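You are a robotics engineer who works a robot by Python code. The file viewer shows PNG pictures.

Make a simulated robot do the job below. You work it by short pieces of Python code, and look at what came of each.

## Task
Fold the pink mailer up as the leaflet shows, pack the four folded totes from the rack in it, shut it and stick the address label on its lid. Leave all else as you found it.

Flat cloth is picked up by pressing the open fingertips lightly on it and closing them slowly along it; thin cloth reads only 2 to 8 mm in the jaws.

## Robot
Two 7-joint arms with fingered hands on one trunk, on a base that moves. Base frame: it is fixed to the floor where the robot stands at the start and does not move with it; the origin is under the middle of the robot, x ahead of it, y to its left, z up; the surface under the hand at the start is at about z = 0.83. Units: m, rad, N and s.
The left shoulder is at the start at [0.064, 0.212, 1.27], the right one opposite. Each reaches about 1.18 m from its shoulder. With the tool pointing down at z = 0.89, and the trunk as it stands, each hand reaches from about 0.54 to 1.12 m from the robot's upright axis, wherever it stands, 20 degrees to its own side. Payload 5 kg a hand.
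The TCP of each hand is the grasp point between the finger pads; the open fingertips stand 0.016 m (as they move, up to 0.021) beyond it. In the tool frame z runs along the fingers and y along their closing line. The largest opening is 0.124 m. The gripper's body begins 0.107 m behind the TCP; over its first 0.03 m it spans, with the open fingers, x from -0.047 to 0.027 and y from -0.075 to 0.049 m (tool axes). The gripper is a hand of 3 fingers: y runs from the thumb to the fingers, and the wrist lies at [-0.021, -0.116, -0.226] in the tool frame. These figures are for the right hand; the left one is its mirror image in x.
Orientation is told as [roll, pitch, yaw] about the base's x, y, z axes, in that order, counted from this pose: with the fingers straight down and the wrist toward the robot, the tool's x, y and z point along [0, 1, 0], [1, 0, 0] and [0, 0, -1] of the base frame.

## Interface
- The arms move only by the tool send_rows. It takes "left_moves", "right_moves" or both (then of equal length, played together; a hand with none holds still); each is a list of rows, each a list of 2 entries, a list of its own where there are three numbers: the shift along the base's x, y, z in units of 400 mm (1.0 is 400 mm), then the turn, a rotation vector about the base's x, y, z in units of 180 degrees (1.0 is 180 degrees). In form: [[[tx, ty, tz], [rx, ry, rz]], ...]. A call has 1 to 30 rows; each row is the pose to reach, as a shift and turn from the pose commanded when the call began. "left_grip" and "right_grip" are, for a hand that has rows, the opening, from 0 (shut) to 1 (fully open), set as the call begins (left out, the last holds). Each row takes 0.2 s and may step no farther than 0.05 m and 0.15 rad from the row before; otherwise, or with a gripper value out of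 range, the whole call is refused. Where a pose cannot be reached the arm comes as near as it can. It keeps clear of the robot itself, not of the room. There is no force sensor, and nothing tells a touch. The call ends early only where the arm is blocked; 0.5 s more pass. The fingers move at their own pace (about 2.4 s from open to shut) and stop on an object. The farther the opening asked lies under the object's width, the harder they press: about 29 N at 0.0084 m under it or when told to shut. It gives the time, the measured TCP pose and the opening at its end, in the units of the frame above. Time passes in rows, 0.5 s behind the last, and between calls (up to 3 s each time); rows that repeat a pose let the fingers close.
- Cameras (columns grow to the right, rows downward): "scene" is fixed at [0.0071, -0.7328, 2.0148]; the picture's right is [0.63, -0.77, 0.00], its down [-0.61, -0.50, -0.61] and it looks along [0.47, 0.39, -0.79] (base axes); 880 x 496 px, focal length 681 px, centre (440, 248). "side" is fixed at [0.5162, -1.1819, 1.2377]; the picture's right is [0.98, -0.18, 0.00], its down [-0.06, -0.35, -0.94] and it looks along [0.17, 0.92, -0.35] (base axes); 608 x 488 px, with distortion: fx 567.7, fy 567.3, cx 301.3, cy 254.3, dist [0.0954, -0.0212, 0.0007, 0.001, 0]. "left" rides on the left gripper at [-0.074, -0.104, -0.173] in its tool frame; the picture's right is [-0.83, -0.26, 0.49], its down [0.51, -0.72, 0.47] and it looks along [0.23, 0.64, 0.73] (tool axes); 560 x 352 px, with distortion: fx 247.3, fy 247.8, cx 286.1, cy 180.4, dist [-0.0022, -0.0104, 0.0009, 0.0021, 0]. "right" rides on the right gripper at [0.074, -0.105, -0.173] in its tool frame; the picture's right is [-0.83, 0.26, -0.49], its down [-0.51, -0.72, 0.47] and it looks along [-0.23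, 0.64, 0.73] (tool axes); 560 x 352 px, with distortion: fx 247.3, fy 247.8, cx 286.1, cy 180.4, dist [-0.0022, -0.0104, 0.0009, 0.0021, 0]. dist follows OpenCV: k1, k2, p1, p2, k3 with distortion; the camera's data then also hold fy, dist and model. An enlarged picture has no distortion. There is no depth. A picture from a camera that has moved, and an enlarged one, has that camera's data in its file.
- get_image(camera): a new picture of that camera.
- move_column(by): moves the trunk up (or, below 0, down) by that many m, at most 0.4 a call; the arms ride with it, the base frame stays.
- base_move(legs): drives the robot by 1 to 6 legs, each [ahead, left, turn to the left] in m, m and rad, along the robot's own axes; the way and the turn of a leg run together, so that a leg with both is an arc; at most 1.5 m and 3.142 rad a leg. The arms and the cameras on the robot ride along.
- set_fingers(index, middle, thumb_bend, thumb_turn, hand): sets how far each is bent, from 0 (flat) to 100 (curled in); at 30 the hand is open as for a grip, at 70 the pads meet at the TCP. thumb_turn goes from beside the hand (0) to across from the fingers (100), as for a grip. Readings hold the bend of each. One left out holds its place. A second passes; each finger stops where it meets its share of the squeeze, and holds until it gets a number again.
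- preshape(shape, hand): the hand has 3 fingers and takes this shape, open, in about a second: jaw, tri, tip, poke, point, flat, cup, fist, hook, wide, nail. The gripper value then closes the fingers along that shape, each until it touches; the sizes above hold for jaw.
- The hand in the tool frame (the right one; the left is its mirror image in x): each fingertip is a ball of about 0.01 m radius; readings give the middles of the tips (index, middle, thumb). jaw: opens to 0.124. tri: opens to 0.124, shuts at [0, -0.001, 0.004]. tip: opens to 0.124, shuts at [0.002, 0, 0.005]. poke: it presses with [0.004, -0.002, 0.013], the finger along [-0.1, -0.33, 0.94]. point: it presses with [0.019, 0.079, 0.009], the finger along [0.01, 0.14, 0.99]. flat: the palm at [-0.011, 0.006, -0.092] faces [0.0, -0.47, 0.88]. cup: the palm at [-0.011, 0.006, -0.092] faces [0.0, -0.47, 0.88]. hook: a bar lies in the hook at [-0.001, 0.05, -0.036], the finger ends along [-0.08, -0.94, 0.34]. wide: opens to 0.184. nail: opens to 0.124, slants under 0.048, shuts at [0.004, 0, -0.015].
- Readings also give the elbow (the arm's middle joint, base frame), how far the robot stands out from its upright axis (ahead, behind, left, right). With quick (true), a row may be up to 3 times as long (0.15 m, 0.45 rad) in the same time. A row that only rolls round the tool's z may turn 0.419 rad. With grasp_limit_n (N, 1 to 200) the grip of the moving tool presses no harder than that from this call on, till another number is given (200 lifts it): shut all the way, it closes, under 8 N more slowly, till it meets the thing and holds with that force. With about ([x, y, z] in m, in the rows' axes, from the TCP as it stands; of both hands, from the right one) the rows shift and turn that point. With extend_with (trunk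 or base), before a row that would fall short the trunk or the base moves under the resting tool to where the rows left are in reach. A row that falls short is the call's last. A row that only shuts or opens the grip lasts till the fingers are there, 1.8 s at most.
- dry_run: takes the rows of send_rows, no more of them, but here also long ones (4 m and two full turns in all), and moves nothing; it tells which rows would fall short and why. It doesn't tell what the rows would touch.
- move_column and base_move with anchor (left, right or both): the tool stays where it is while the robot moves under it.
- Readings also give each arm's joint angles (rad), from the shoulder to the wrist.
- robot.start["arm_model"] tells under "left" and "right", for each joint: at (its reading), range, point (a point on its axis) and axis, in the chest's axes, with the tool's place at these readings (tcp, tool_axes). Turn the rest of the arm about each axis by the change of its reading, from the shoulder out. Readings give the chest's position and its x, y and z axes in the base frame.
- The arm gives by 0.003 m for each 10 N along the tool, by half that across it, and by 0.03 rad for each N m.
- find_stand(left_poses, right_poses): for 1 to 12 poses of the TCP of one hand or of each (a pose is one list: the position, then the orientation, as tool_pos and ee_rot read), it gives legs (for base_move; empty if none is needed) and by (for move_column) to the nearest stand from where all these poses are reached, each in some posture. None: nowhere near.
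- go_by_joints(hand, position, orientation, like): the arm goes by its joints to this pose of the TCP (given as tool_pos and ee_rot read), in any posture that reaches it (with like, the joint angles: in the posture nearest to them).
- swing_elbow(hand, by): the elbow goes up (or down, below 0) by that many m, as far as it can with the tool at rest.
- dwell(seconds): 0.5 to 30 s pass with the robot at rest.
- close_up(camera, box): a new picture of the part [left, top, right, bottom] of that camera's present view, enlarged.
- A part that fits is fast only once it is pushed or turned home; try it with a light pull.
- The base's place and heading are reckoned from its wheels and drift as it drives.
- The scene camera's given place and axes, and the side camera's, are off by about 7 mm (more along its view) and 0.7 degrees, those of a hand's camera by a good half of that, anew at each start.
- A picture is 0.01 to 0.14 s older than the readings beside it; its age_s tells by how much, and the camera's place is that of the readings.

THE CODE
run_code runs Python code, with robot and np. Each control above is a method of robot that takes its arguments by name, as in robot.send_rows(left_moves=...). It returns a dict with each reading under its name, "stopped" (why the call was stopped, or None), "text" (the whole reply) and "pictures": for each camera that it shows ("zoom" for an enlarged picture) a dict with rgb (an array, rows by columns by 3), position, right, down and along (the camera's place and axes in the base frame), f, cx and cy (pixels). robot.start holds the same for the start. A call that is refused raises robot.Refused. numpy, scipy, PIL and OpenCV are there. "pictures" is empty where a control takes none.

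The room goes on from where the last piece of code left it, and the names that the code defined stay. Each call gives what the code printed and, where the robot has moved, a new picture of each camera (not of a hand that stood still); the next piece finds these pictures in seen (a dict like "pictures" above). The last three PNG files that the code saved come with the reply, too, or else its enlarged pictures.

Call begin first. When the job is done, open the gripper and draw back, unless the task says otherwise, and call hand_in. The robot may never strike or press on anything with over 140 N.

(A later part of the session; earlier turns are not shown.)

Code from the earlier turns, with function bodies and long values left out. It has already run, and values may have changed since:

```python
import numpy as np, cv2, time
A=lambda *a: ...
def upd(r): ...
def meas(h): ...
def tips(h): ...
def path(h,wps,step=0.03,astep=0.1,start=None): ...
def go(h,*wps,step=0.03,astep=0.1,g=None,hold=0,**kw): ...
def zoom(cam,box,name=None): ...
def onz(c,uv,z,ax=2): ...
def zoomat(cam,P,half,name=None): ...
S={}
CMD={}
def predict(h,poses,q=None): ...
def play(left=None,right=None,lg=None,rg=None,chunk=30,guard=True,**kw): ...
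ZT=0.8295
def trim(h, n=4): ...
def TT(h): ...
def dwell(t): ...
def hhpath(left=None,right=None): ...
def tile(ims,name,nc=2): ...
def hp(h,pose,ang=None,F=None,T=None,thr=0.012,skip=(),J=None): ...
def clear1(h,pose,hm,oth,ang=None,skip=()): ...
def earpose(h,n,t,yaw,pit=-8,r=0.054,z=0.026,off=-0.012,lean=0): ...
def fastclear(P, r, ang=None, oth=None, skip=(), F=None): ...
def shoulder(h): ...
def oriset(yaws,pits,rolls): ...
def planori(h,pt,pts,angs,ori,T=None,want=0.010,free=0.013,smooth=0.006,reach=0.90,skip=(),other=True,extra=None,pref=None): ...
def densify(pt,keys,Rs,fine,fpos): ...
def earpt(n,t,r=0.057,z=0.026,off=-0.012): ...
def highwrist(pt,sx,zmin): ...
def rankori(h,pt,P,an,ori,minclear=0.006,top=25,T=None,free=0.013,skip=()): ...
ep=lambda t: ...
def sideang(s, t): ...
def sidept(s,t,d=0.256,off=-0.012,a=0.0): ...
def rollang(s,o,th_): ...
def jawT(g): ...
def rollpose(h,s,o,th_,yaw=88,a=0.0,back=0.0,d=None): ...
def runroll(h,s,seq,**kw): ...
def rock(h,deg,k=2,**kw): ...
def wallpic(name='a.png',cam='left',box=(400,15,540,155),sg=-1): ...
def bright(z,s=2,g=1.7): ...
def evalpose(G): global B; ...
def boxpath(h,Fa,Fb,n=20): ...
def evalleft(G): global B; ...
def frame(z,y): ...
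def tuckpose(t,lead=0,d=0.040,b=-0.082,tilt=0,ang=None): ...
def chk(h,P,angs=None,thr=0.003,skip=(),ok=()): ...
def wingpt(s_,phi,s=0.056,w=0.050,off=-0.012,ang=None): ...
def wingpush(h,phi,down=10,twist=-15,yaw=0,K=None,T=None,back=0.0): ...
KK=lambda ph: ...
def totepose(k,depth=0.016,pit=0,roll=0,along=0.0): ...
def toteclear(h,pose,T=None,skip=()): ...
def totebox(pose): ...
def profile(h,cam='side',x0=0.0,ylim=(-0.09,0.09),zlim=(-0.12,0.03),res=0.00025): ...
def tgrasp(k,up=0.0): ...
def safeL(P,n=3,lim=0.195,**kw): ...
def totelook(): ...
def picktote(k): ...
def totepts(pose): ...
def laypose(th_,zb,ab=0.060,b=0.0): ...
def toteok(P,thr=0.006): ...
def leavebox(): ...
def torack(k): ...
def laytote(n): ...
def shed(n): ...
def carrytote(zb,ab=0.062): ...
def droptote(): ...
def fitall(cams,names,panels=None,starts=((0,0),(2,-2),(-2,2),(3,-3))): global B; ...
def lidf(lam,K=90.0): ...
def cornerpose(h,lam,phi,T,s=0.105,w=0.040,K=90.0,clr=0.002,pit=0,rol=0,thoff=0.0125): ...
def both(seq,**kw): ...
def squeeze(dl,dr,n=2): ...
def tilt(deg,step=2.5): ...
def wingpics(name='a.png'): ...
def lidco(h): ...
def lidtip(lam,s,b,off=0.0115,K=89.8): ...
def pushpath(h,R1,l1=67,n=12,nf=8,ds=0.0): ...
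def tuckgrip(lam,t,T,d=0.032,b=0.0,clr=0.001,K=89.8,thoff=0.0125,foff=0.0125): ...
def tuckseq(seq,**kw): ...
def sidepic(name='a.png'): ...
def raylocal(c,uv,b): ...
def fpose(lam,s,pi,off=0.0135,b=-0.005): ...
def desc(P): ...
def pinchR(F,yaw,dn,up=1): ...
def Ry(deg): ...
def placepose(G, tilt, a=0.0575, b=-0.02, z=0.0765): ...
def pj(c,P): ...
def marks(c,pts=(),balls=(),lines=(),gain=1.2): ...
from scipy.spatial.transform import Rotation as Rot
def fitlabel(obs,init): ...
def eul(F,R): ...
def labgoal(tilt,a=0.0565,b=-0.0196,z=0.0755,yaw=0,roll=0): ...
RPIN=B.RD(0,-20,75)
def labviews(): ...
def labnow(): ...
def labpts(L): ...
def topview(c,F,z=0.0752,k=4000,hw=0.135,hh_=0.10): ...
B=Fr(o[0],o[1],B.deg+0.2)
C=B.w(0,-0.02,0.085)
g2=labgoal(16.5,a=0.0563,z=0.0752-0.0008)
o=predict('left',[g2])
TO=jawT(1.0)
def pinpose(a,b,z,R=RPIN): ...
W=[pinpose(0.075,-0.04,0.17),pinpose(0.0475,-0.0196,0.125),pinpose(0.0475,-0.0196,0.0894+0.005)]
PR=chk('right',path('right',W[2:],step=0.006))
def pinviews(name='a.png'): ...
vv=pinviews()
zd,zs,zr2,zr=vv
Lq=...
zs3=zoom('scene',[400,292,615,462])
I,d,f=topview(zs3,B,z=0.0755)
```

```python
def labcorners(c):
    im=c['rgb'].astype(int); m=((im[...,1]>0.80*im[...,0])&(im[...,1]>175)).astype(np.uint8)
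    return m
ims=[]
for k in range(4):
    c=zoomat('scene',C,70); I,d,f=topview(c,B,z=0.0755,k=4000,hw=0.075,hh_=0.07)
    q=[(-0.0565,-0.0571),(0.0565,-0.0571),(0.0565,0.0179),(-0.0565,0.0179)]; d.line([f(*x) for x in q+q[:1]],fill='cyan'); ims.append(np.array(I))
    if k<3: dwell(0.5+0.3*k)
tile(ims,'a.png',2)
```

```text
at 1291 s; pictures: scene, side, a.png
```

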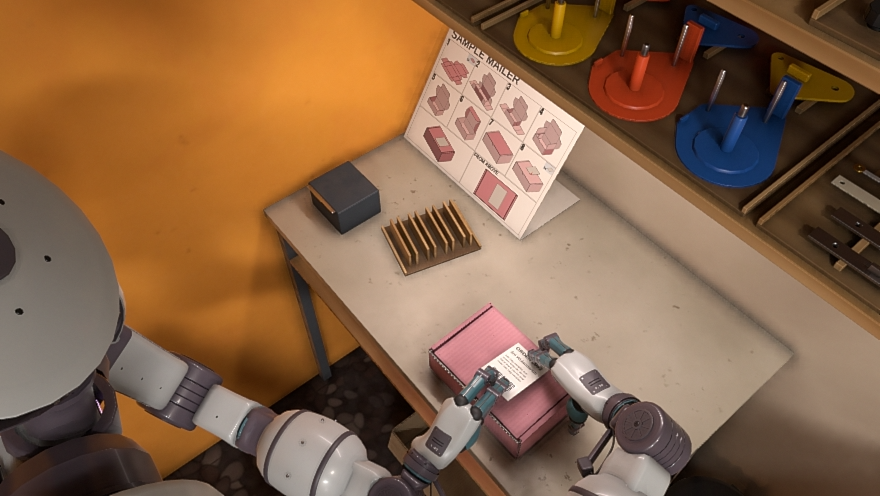

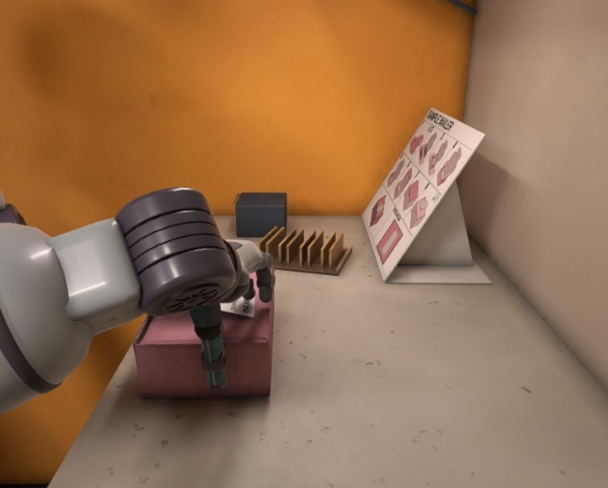

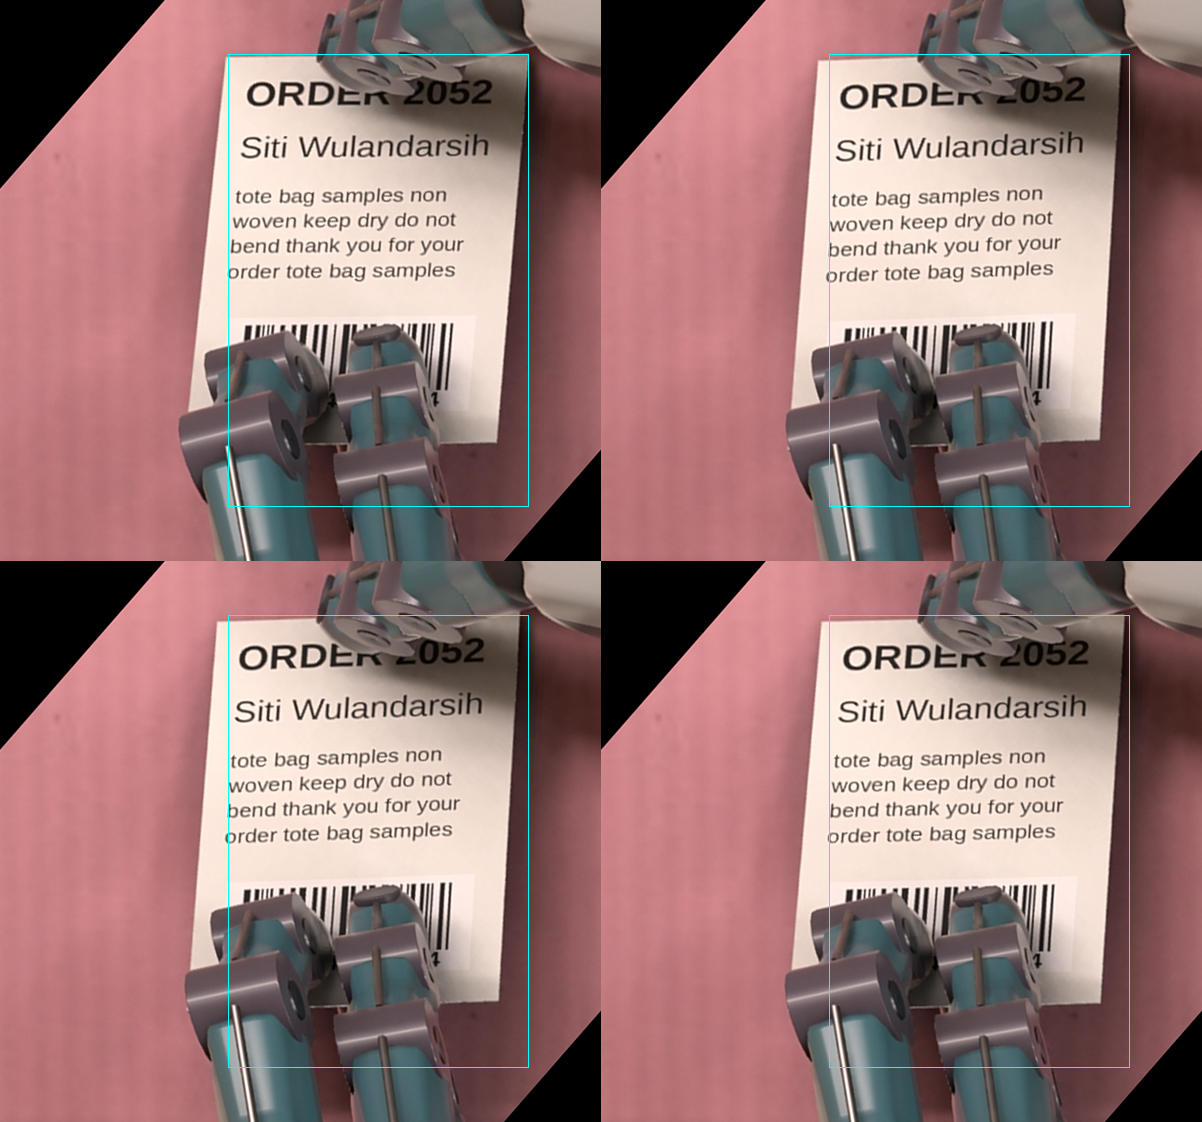

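```python
p,R=CMD['left']; Rz=Rot.from_euler('z',-0.9,degrees=True).as_matrix(); c0=p+R@A(0,0,0.0045)
go('left',(c0+Rz@(p-c0),Rz@R),step=0.002)
for zz in (0.0915,0.0900,0.0885):
    go('right',pinpose(0.0475,-0.0196,zz),step=0.001)
    print(zz,((meas('right')[0]-CMD['right'][0])@B.R*1000).round(1),TT('right')[0].round(4),[B.l(t).round(4).tolist() for t in tips('right')[:2]])
def tv(c=None,hw=0.075,hh_=0.07,z=0.0755):
    c=c or zoomat('scene',C,70); I,d,f=topview(c,B,z=z,k=4000,hw=hw,hh_=hh_)
    q=[(-0.0565,-0.0571),(0.0565,-0.0571),(0.0565,0.0179),(-0.0565,0.0179)]; d.line([f(*x) for x in q+q[:1]],fill='cyan'); return np.array(I)
zd=zoomat('side',B.w(0.04,-0.03,0.085),40); zr2=zoomat('right',B.w(0.04,-0.02,0.082),45)
t1=tv(); dwell(1); t2=tv()
tile([t1,t2,marks(zd),marks(zr2,gain=1.0)],'a.png',2)
```

```text
0.0915 [-0.5  1.4  1.6] [0.0082 0.0711 0.0037] [[0.0463, -0.0188, 0.094], [0.069, -0.0246, 0.0927]]
0.09 [ 0.1 -0.8 -0.2] [0.0082 0.0711 0.0037] [[0.0468, -0.0211, 0.0907], [0.0696, -0.0268, 0.0894]]
0.0885 [0.5 1.1 1.2] [0.0082 0.0711 0.0037] [[0.0472, -0.0192, 0.0906], [0.07, -0.025, 0.0893]]
at 1299 s; pictures: scene, right, side, a.png
```

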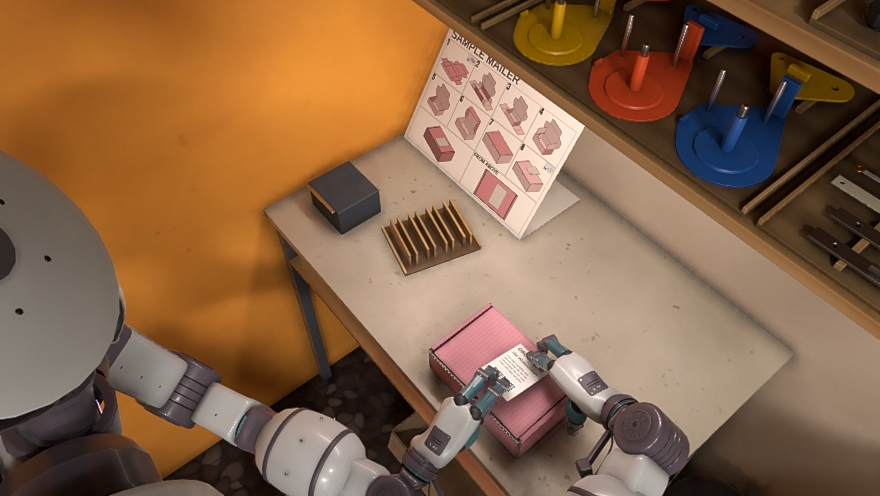

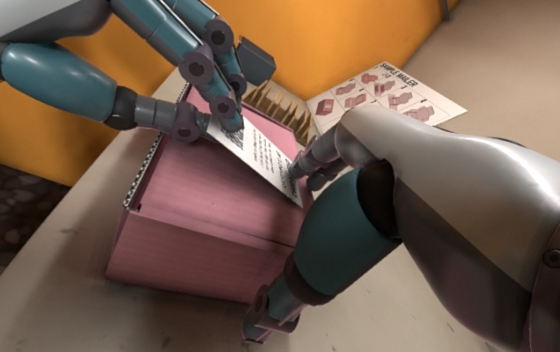

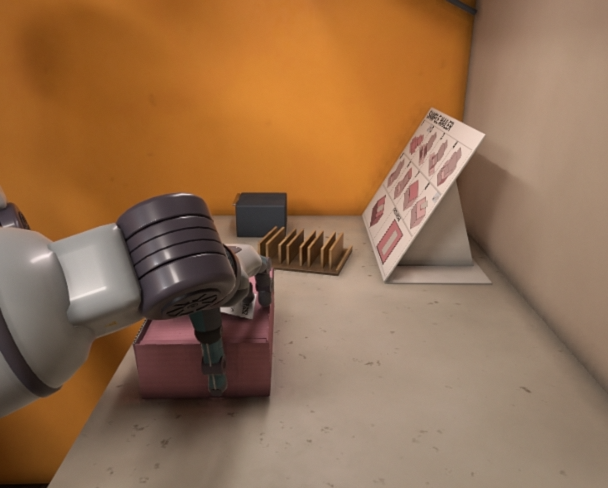

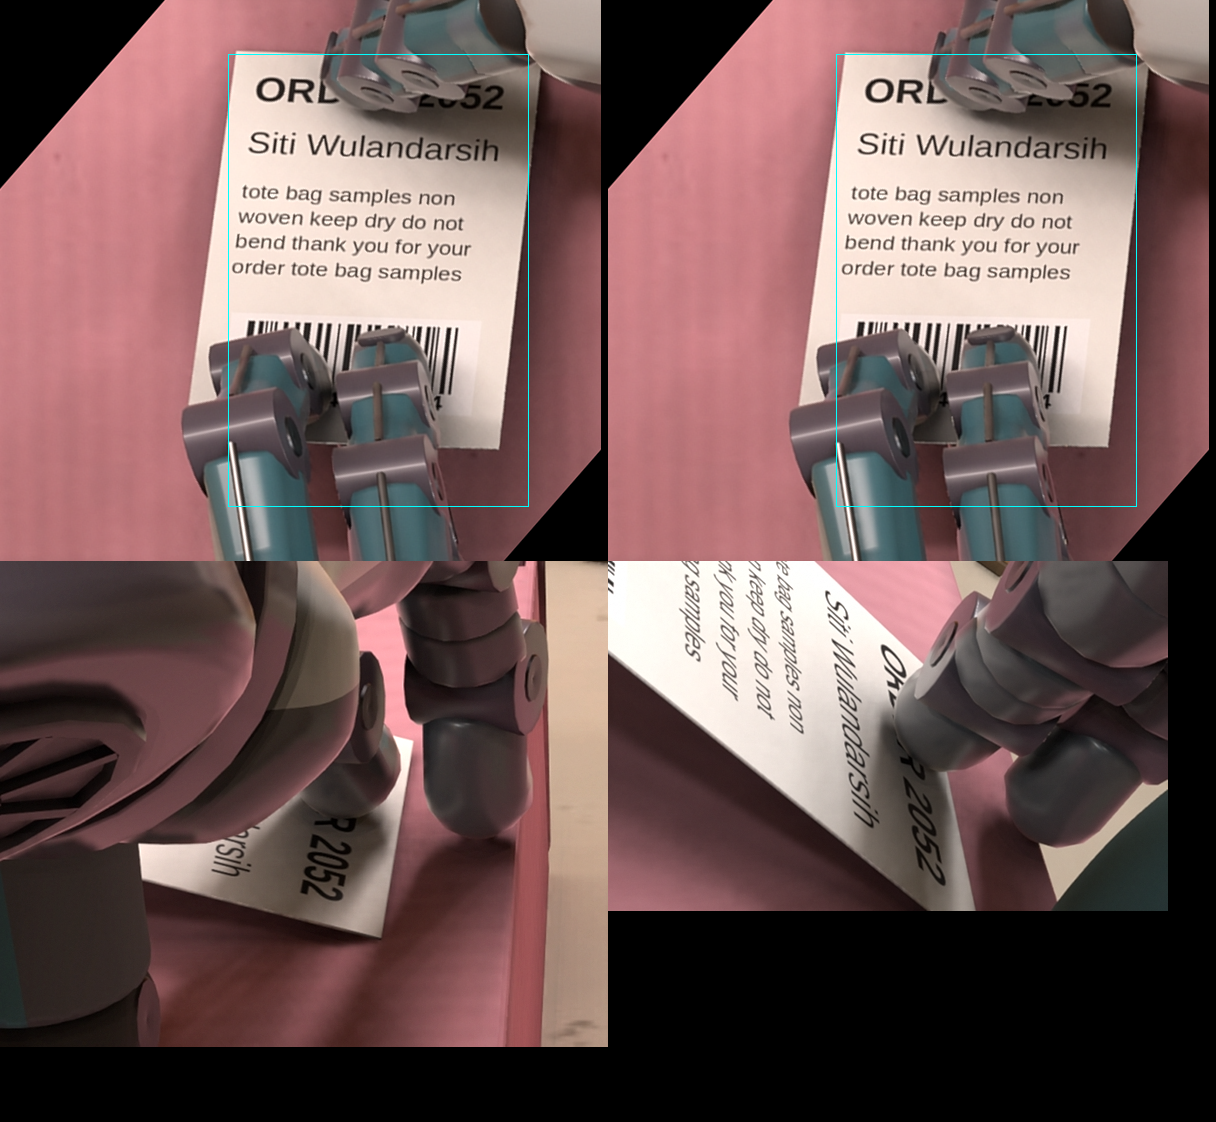

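```python
go('right',pinpose(0.0475,-0.0176,0.0877),step=0.0007)
print(((meas('right')[0]-CMD['right'][0])@B.R*1000).round(1),TT('right')[0].round(4),[B.l(t).round(4).tolist() for t in tips('right')[:2]])
zd=zoomat('side',B.w(0.04,-0.03,0.085),40); zr2=zoomat('right',B.w(0.04,-0.02,0.082),45)
t1=tv(); dwell(1); t2=tv()
tile([t1,t2,marks(zd),marks(zr2,gain=1.0)],'a.png',2)
```

```text
[ 0.6  0.5 -0.9] [0.0082 0.0711 0.0037] [[0.0473, -0.0177, 0.0877], [0.0701, -0.0235, 0.0864]]
at 1304 s; pictures: scene, side, a.png
```

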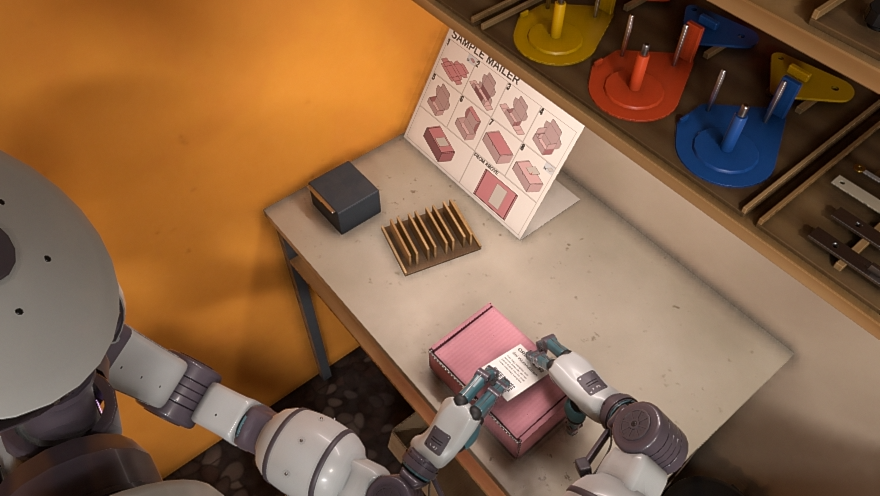

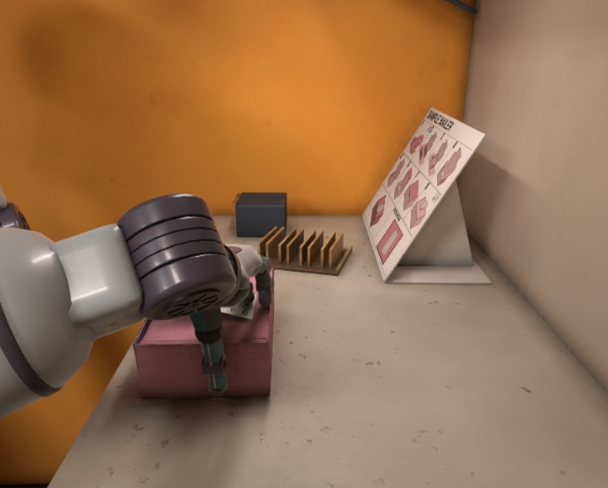

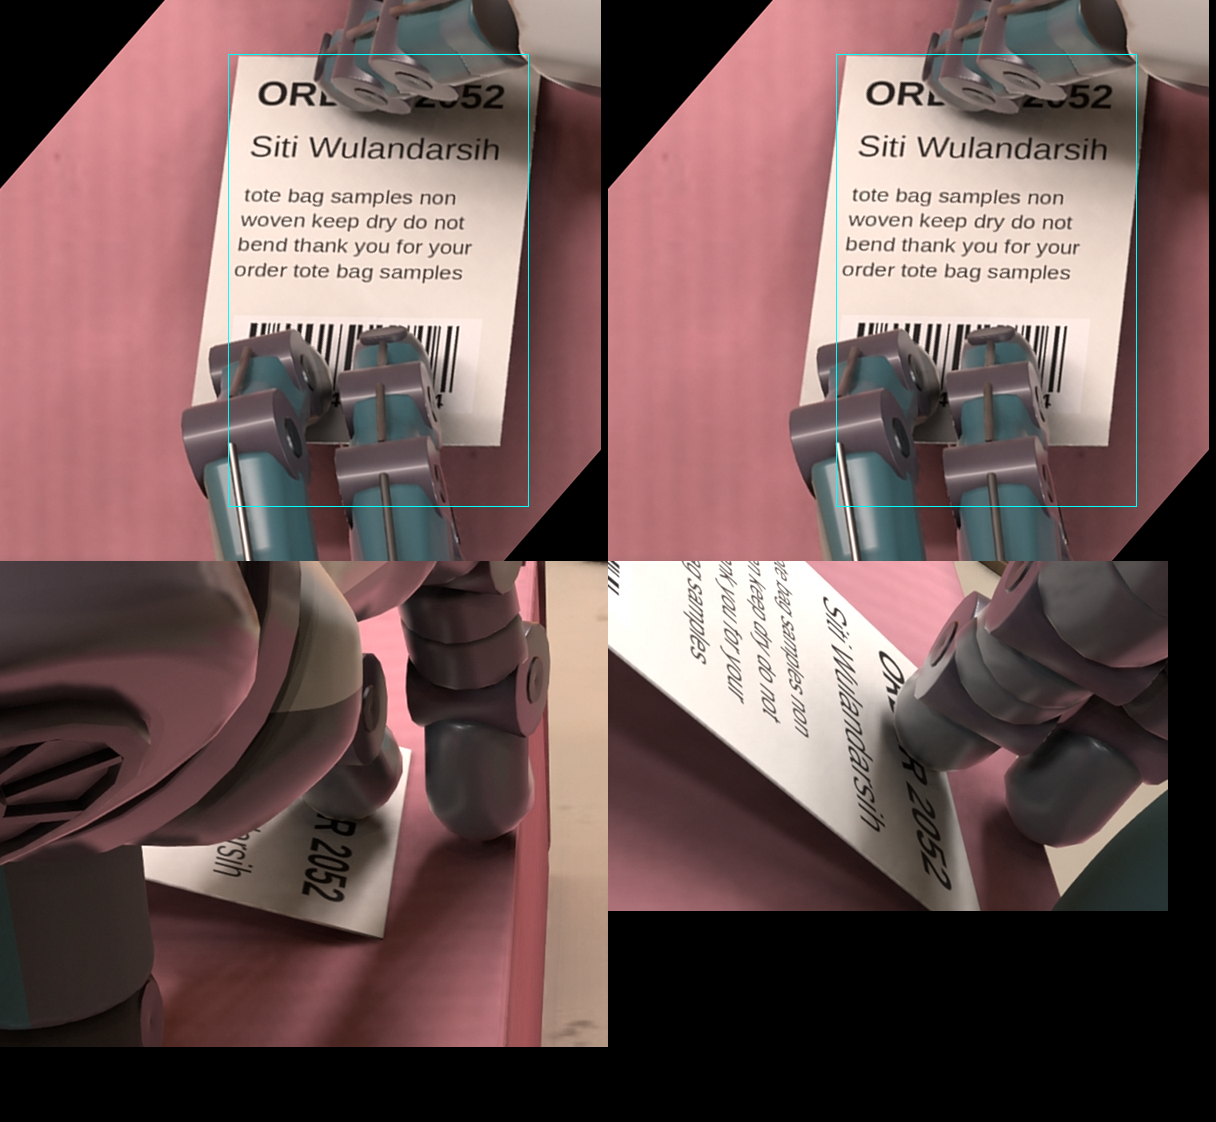

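```python
go('right',pinpose(0.0475,-0.0176,0.0867),step=0.0007)
print(((meas('right')[0]-CMD['right'][0])@B.R*1000).round(1),TT('right').round(4).tolist())
upd(robot.set_fingers(hand='left',index=60,middle=60))
print(S['left_bend'],TT('left').round(4).tolist())
zr2=zoomat('right',B.w(-0.03,-0.02,0.095),70); zd=zoomat('side',B.w(0.04,-0.03,0.085),40); zl=zoom('left',[220,180,400,310])
tile([tv(),marks(zl,gain=1.6),marks(zd),marks(zr2,gain=1.1)],'a.png',2)
```

```text
[-0.6 -0.9  1.5] [[0.0082, 0.0711, 0.0037], [-0.0153, 0.0709, 0.0051], [0.0003, -0.0724, 0.0018]]
[66.0, 64.0, 70.0, 100.0] [[-0.0085, 0.016, 0.0048], [0.0155, 0.0195, 0.0035], [-0.0017, -0.0109, 0.0049]]
at 1308 s; pictures: scene, left, side, a.png
```

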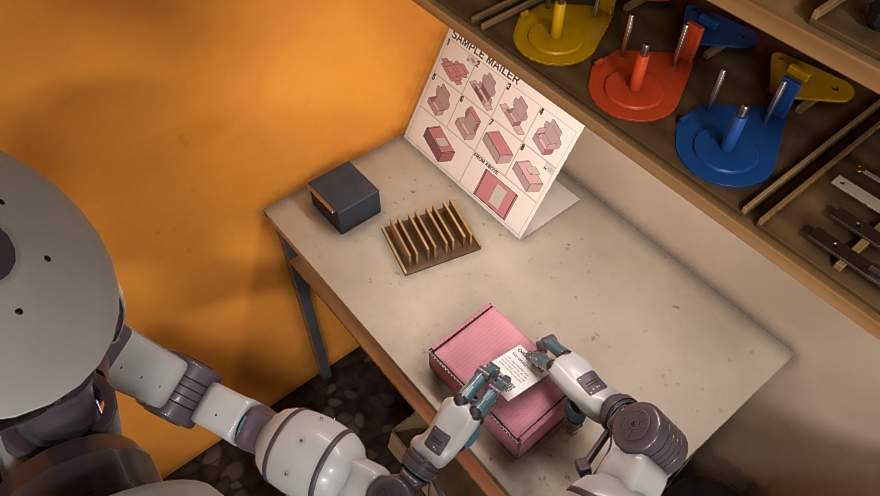

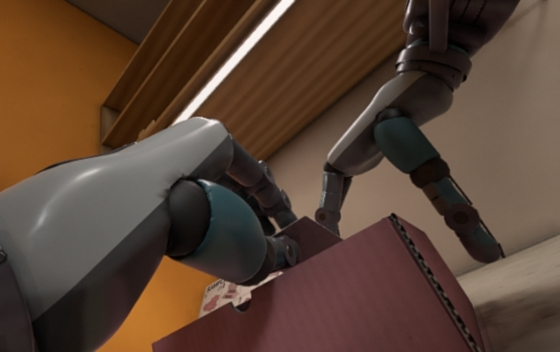

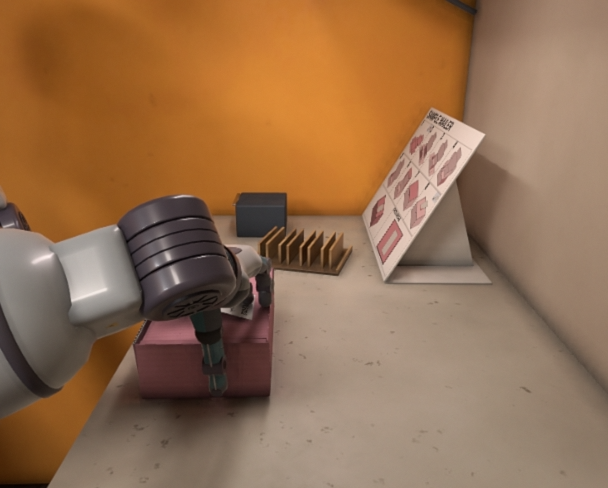

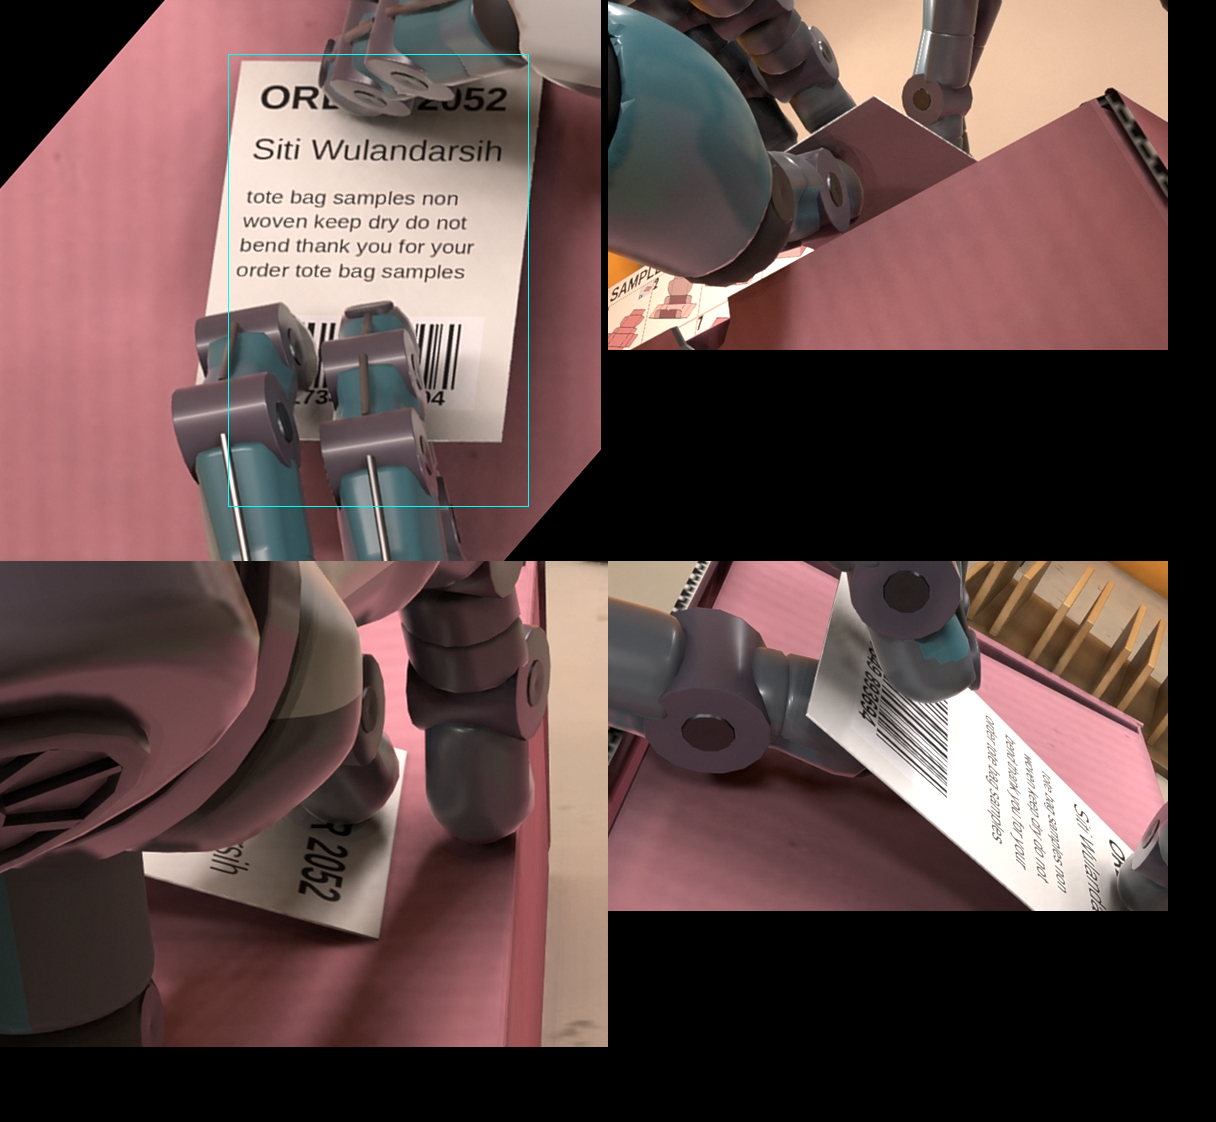

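```python
p,R=CMD['left']; dvec=-(B.R@A(np.cos(np.radians(12)),0,-np.sin(np.radians(12))))
go('left',(p+0.007*dvec,R),step=0.002)
zr2=zoomat('right',B.w(-0.03,-0.02,0.095),70); zd=zoomat('side',B.w(0.04,-0.03,0.085),40); zl=zoom('left',[220,180,400,310])
tile([tv(),marks(zl,gain=1.6),marks(zd),marks(zr2,gain=1.1)],'a.png',2)
```

```text
at 1311 s; pictures: scene, left, side, a.png
```

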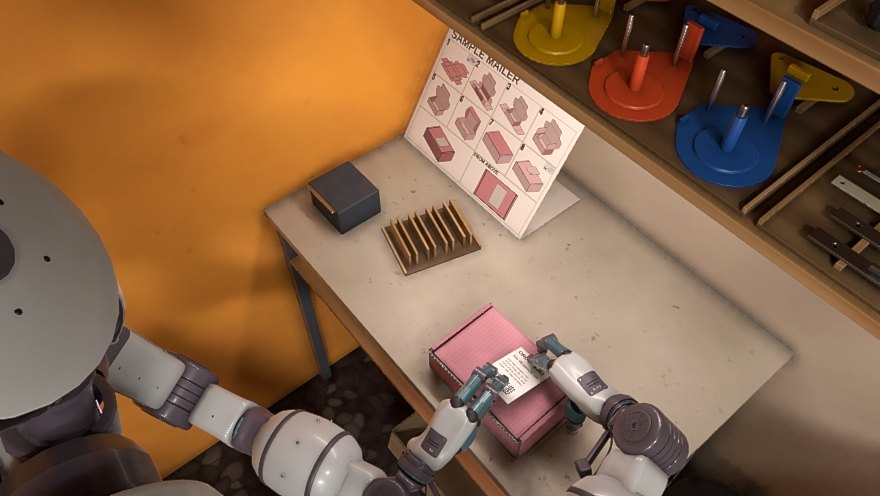

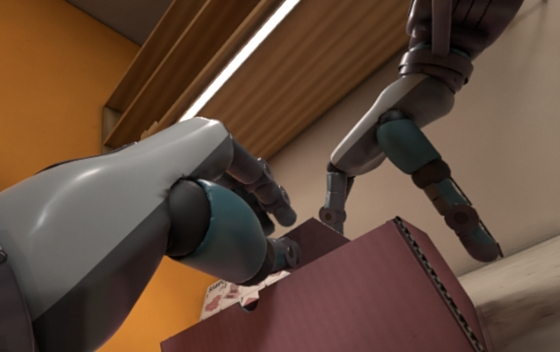

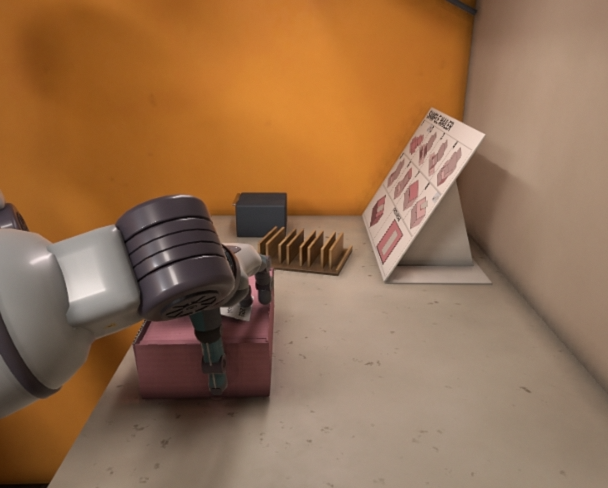

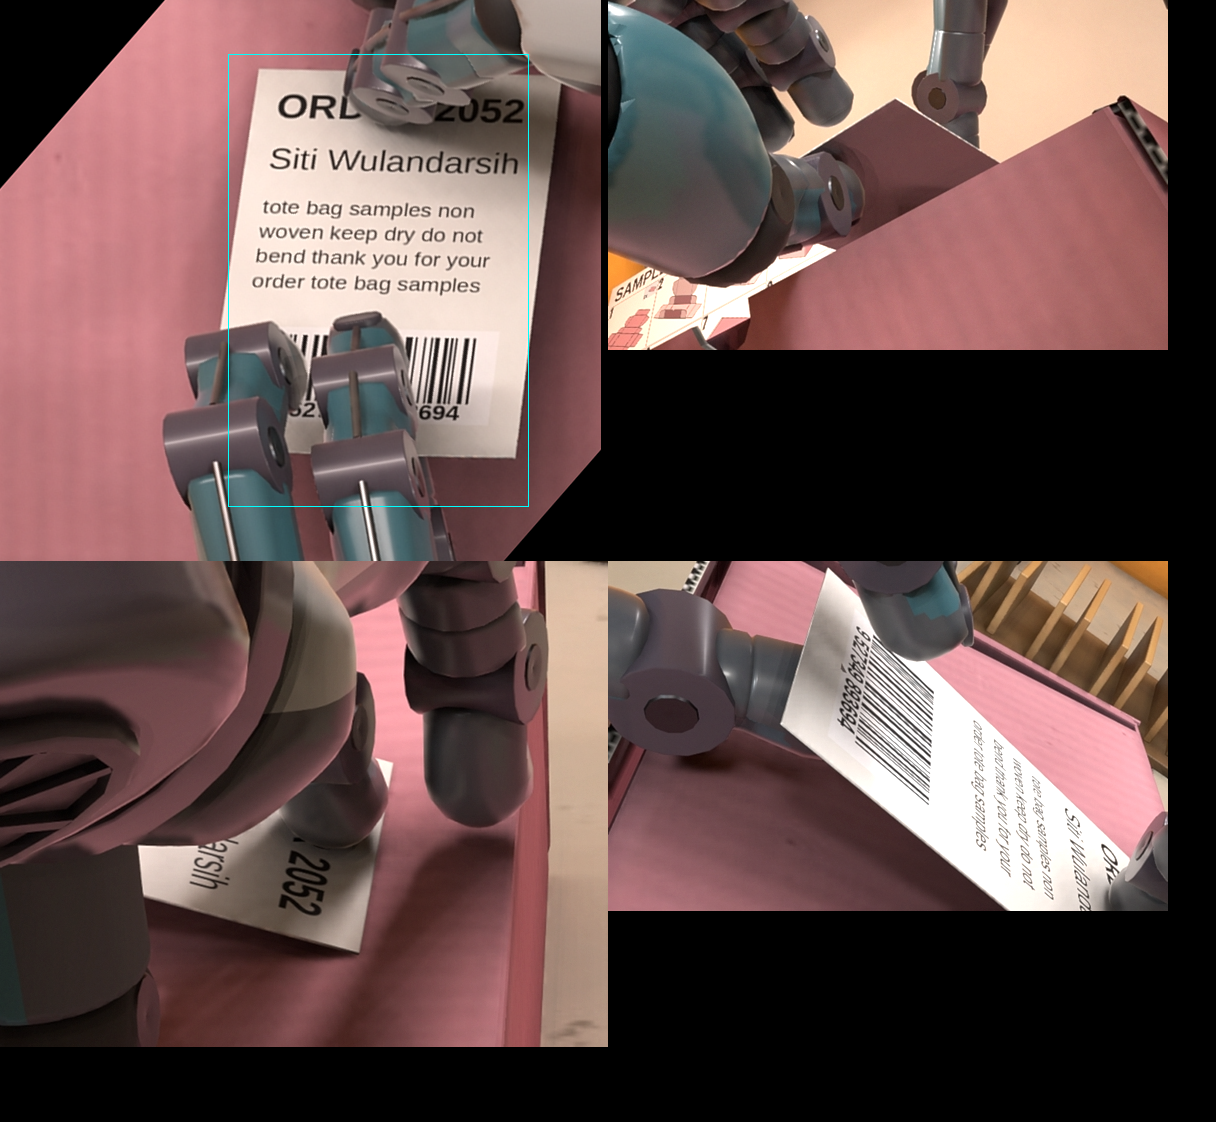

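```python
print(S['right_bend'],TT('right').round(4).tolist(),((meas('right')[0]-CMD['right'][0])@B.R*1000).round(1))
print(S['left_bend'],TT('left').round(4).tolist(),((meas('left')[0]-CMD['left'][0])@B.R*1000).round(1))
print([B.l(t).round(4).tolist() for t in tips('right')],[B.l(t).round(4).tolist() for t in tips('left')])
zr2=zoomat('right',B.w(0.04,-0.02,0.082),55)
tile([tv(),marks(zr2,gain=1.0)],'a.png',2)
```

```text
[35.0, 30.0, 33.0, 97.0] [[0.0089, 0.0633, 0.0061], [-0.0153, 0.0709, 0.0051], [0.0003, -0.0724, 0.0018]] [-0.4  0.4  2.6]
[62.0, 61.0, 72.0, 100.0] [[-0.0086, 0.0224, 0.0054], [0.0149, 0.0238, 0.0055], [-0.0017, -0.0109, 0.0049]] [-0.9  0.8  0.5]
[[0.044, -0.0241, 0.0859], [0.0691, -0.0238, 0.0896], [0.0191, -0.1506, 0.0425]] [[-0.0422, -0.0312, 0.1286], [-0.0455, -0.0079, 0.1299], [-0.0505, -0.0257, 0.0961]]
at 1313 s; pictures: a.png
```

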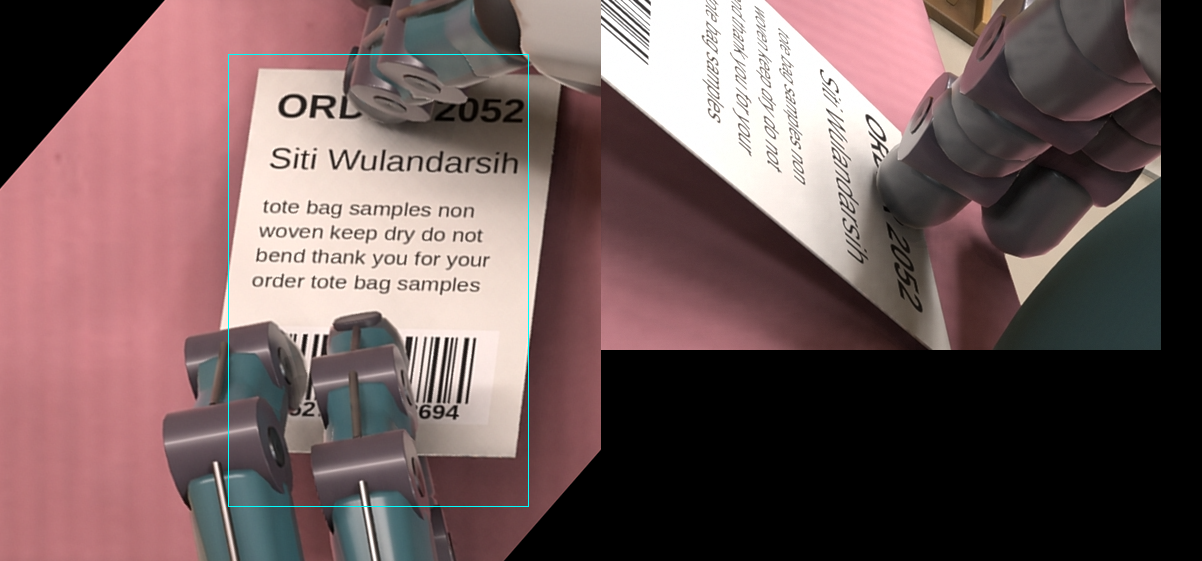

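```python
upd(robot.set_fingers(hand='right',index=35))
print(S['right_bend'],TT('right').round(4).tolist(),((meas('right')[0]-CMD['right'][0])@B.R*1000).round(1))
def both(dl,dr,n=4):
    pl,Rl=CMD['left']; pr,Rr=CMD['right']
    play(left=[(pl+B.R@A(*dl)*(i+1)/n,Rl) for i in range(n)],right=[(pr+B.R@A(*dr)*(i+1)/n,Rr) for i in range(n)])
    print(S['right_bend'],TT('right')[0].round(4).tolist(),((meas('right')[0]-CMD['right'][0])@B.R*1000).round(1))
t0=tv()
both((0.0018,0.002,0),(0.0018,0.0035,0.0007))
zr2=zoomat('right',B.w(0.04,-0.02,0.082),55)
zs3=zoom('scene',[400,292,615,462]); I,d,f=topview(zs3,B,z=0.0755)
for q in ([(-0.082,-0.1185),(0.0775,-0.1185),(0.0775,0.1185),(-0.082,0.1185)],[(-0.0565,-0.0571),(0.0565,-0.0571),(0.0565,0.0179),(-0.0565,0.0179)]):
    d.line([f(*x) for x in q+q[:1]],fill='cyan')
I.save('b.png')
tile([t0,tv(),marks(zr2,gain=1.0)],'a.png',2)
```

```text
[35.0, 30.0, 33.0, 97.0] [[0.0069, 0.0625, 0.0065], [-0.0153, 0.0709, 0.0051], [0.0003, -0.0724, 0.0018]] [-1.9  0.8  3.2]
[35.0, 30.0, 30.0, 97.0] [0.0095, 0.0637, 0.0049] [-1.   1.5 -0.4]
at 1318 s; pictures: scene, right, side, b.png, a.png
```

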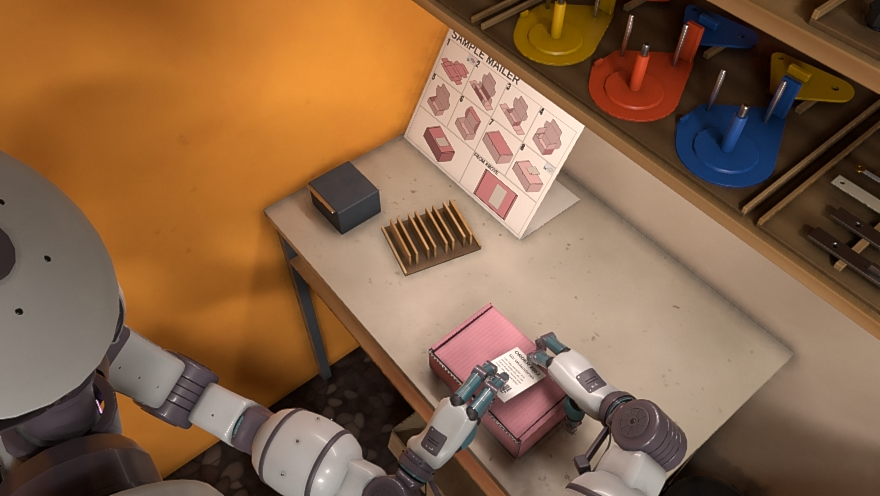

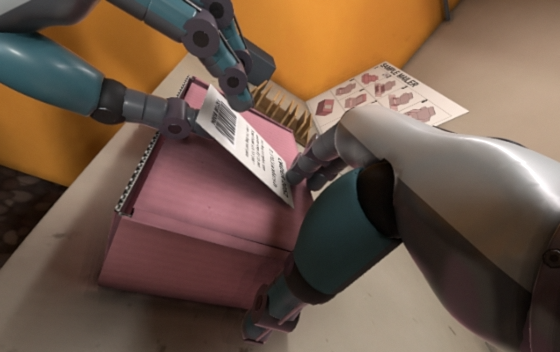

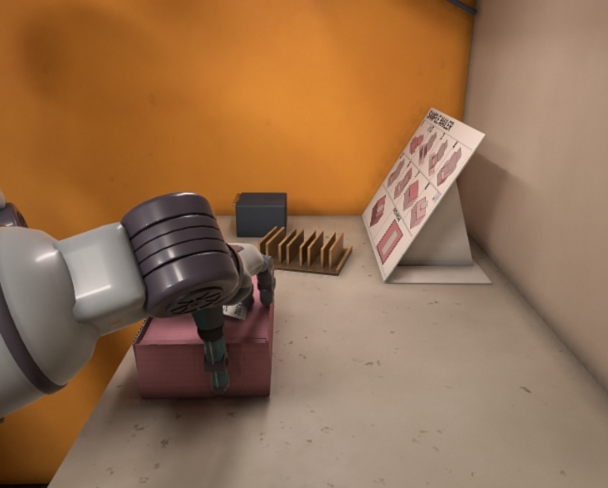

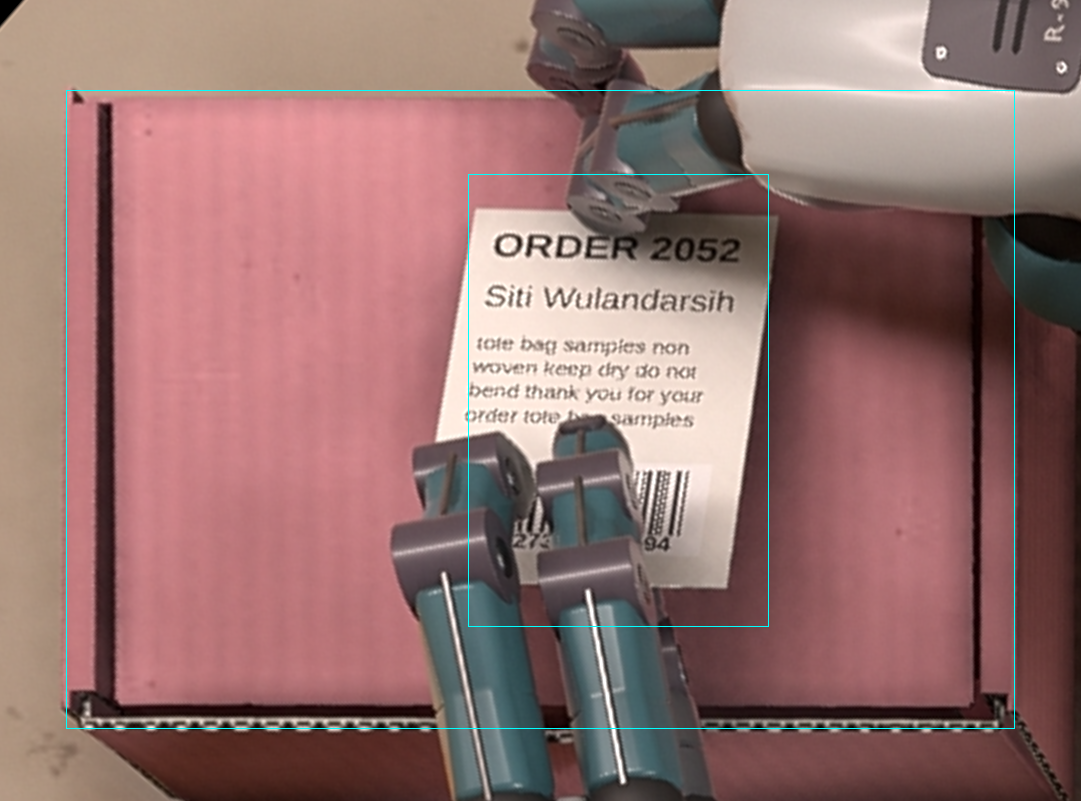

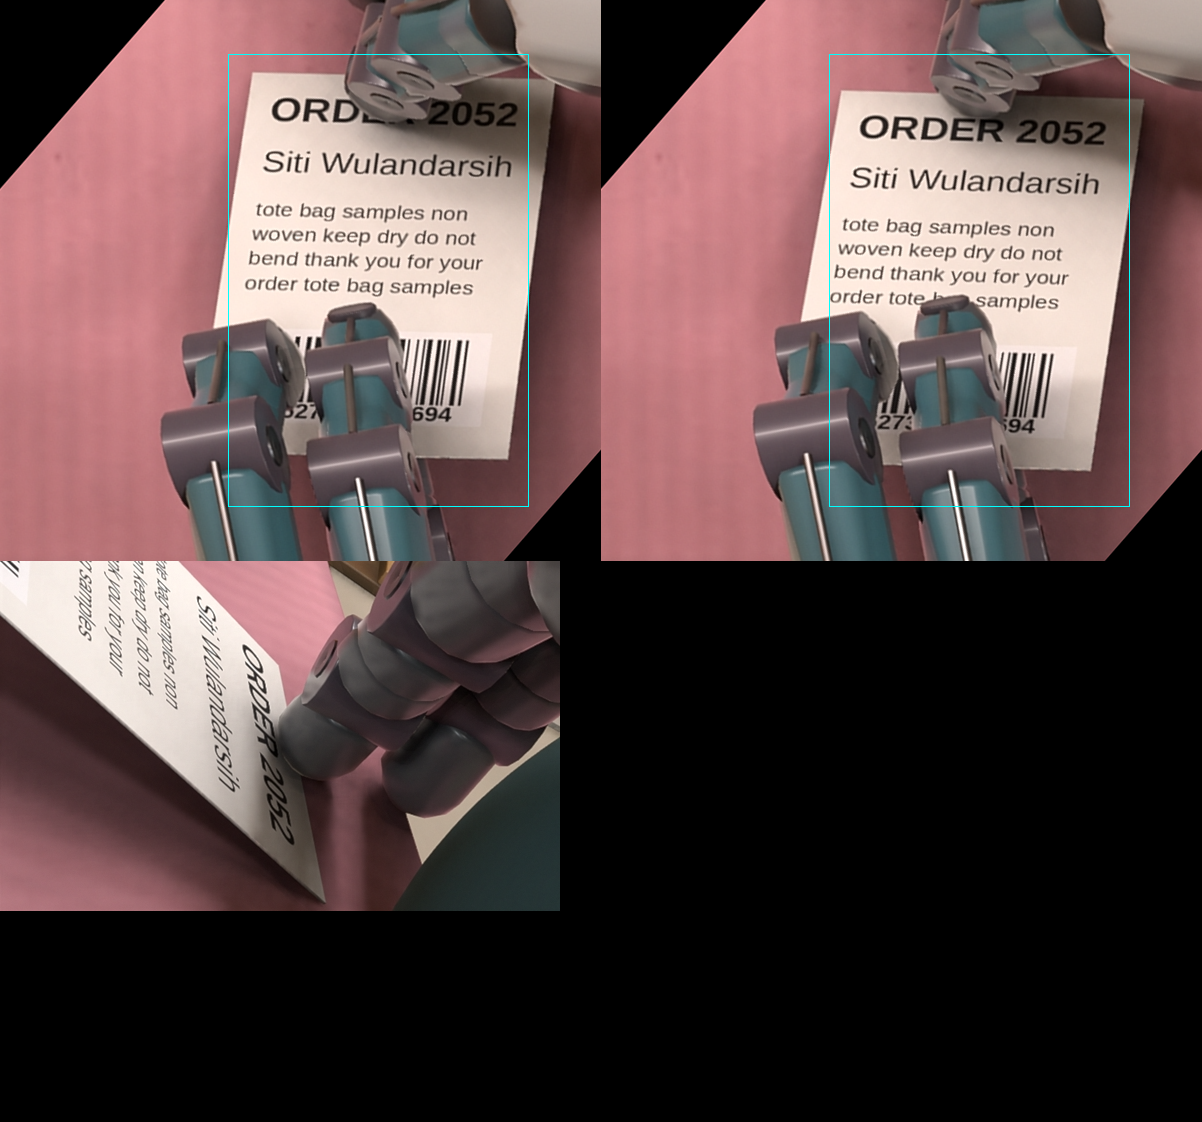

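```python
p,R=CMD['right']; go('right',(p+B.R@A(0.004,0,0.012),R),step=0.003)
t0=tv()
p,R=CMD['left']; go('left',(p+B.R@A(0.009,-0.001,-0.002),R),step=0.0015)
zr2=zoomat('right',B.w(-0.03,-0.02,0.095),70); zd=zoomat('side',B.w(0.04,-0.03,0.085),40)
tile([t0,tv(),marks(zd),marks(zr2,gain=1.1)],'a.png',2)
print([B.l(t).round(4).tolist() for t in tips('left')],S['left_bend'],S['right_bend'])
```

```text
[[-0.03, -0.0317, 0.1297], [-0.0335, -0.0078, 0.1295], [-0.0389, -0.0255, 0.0946]] [60.0, 60.0, 73.0, 100.0] [35.0, 30.0, 30.0, 97.0]
at 1321 s; pictures: scene, right, left, side, a.png
```

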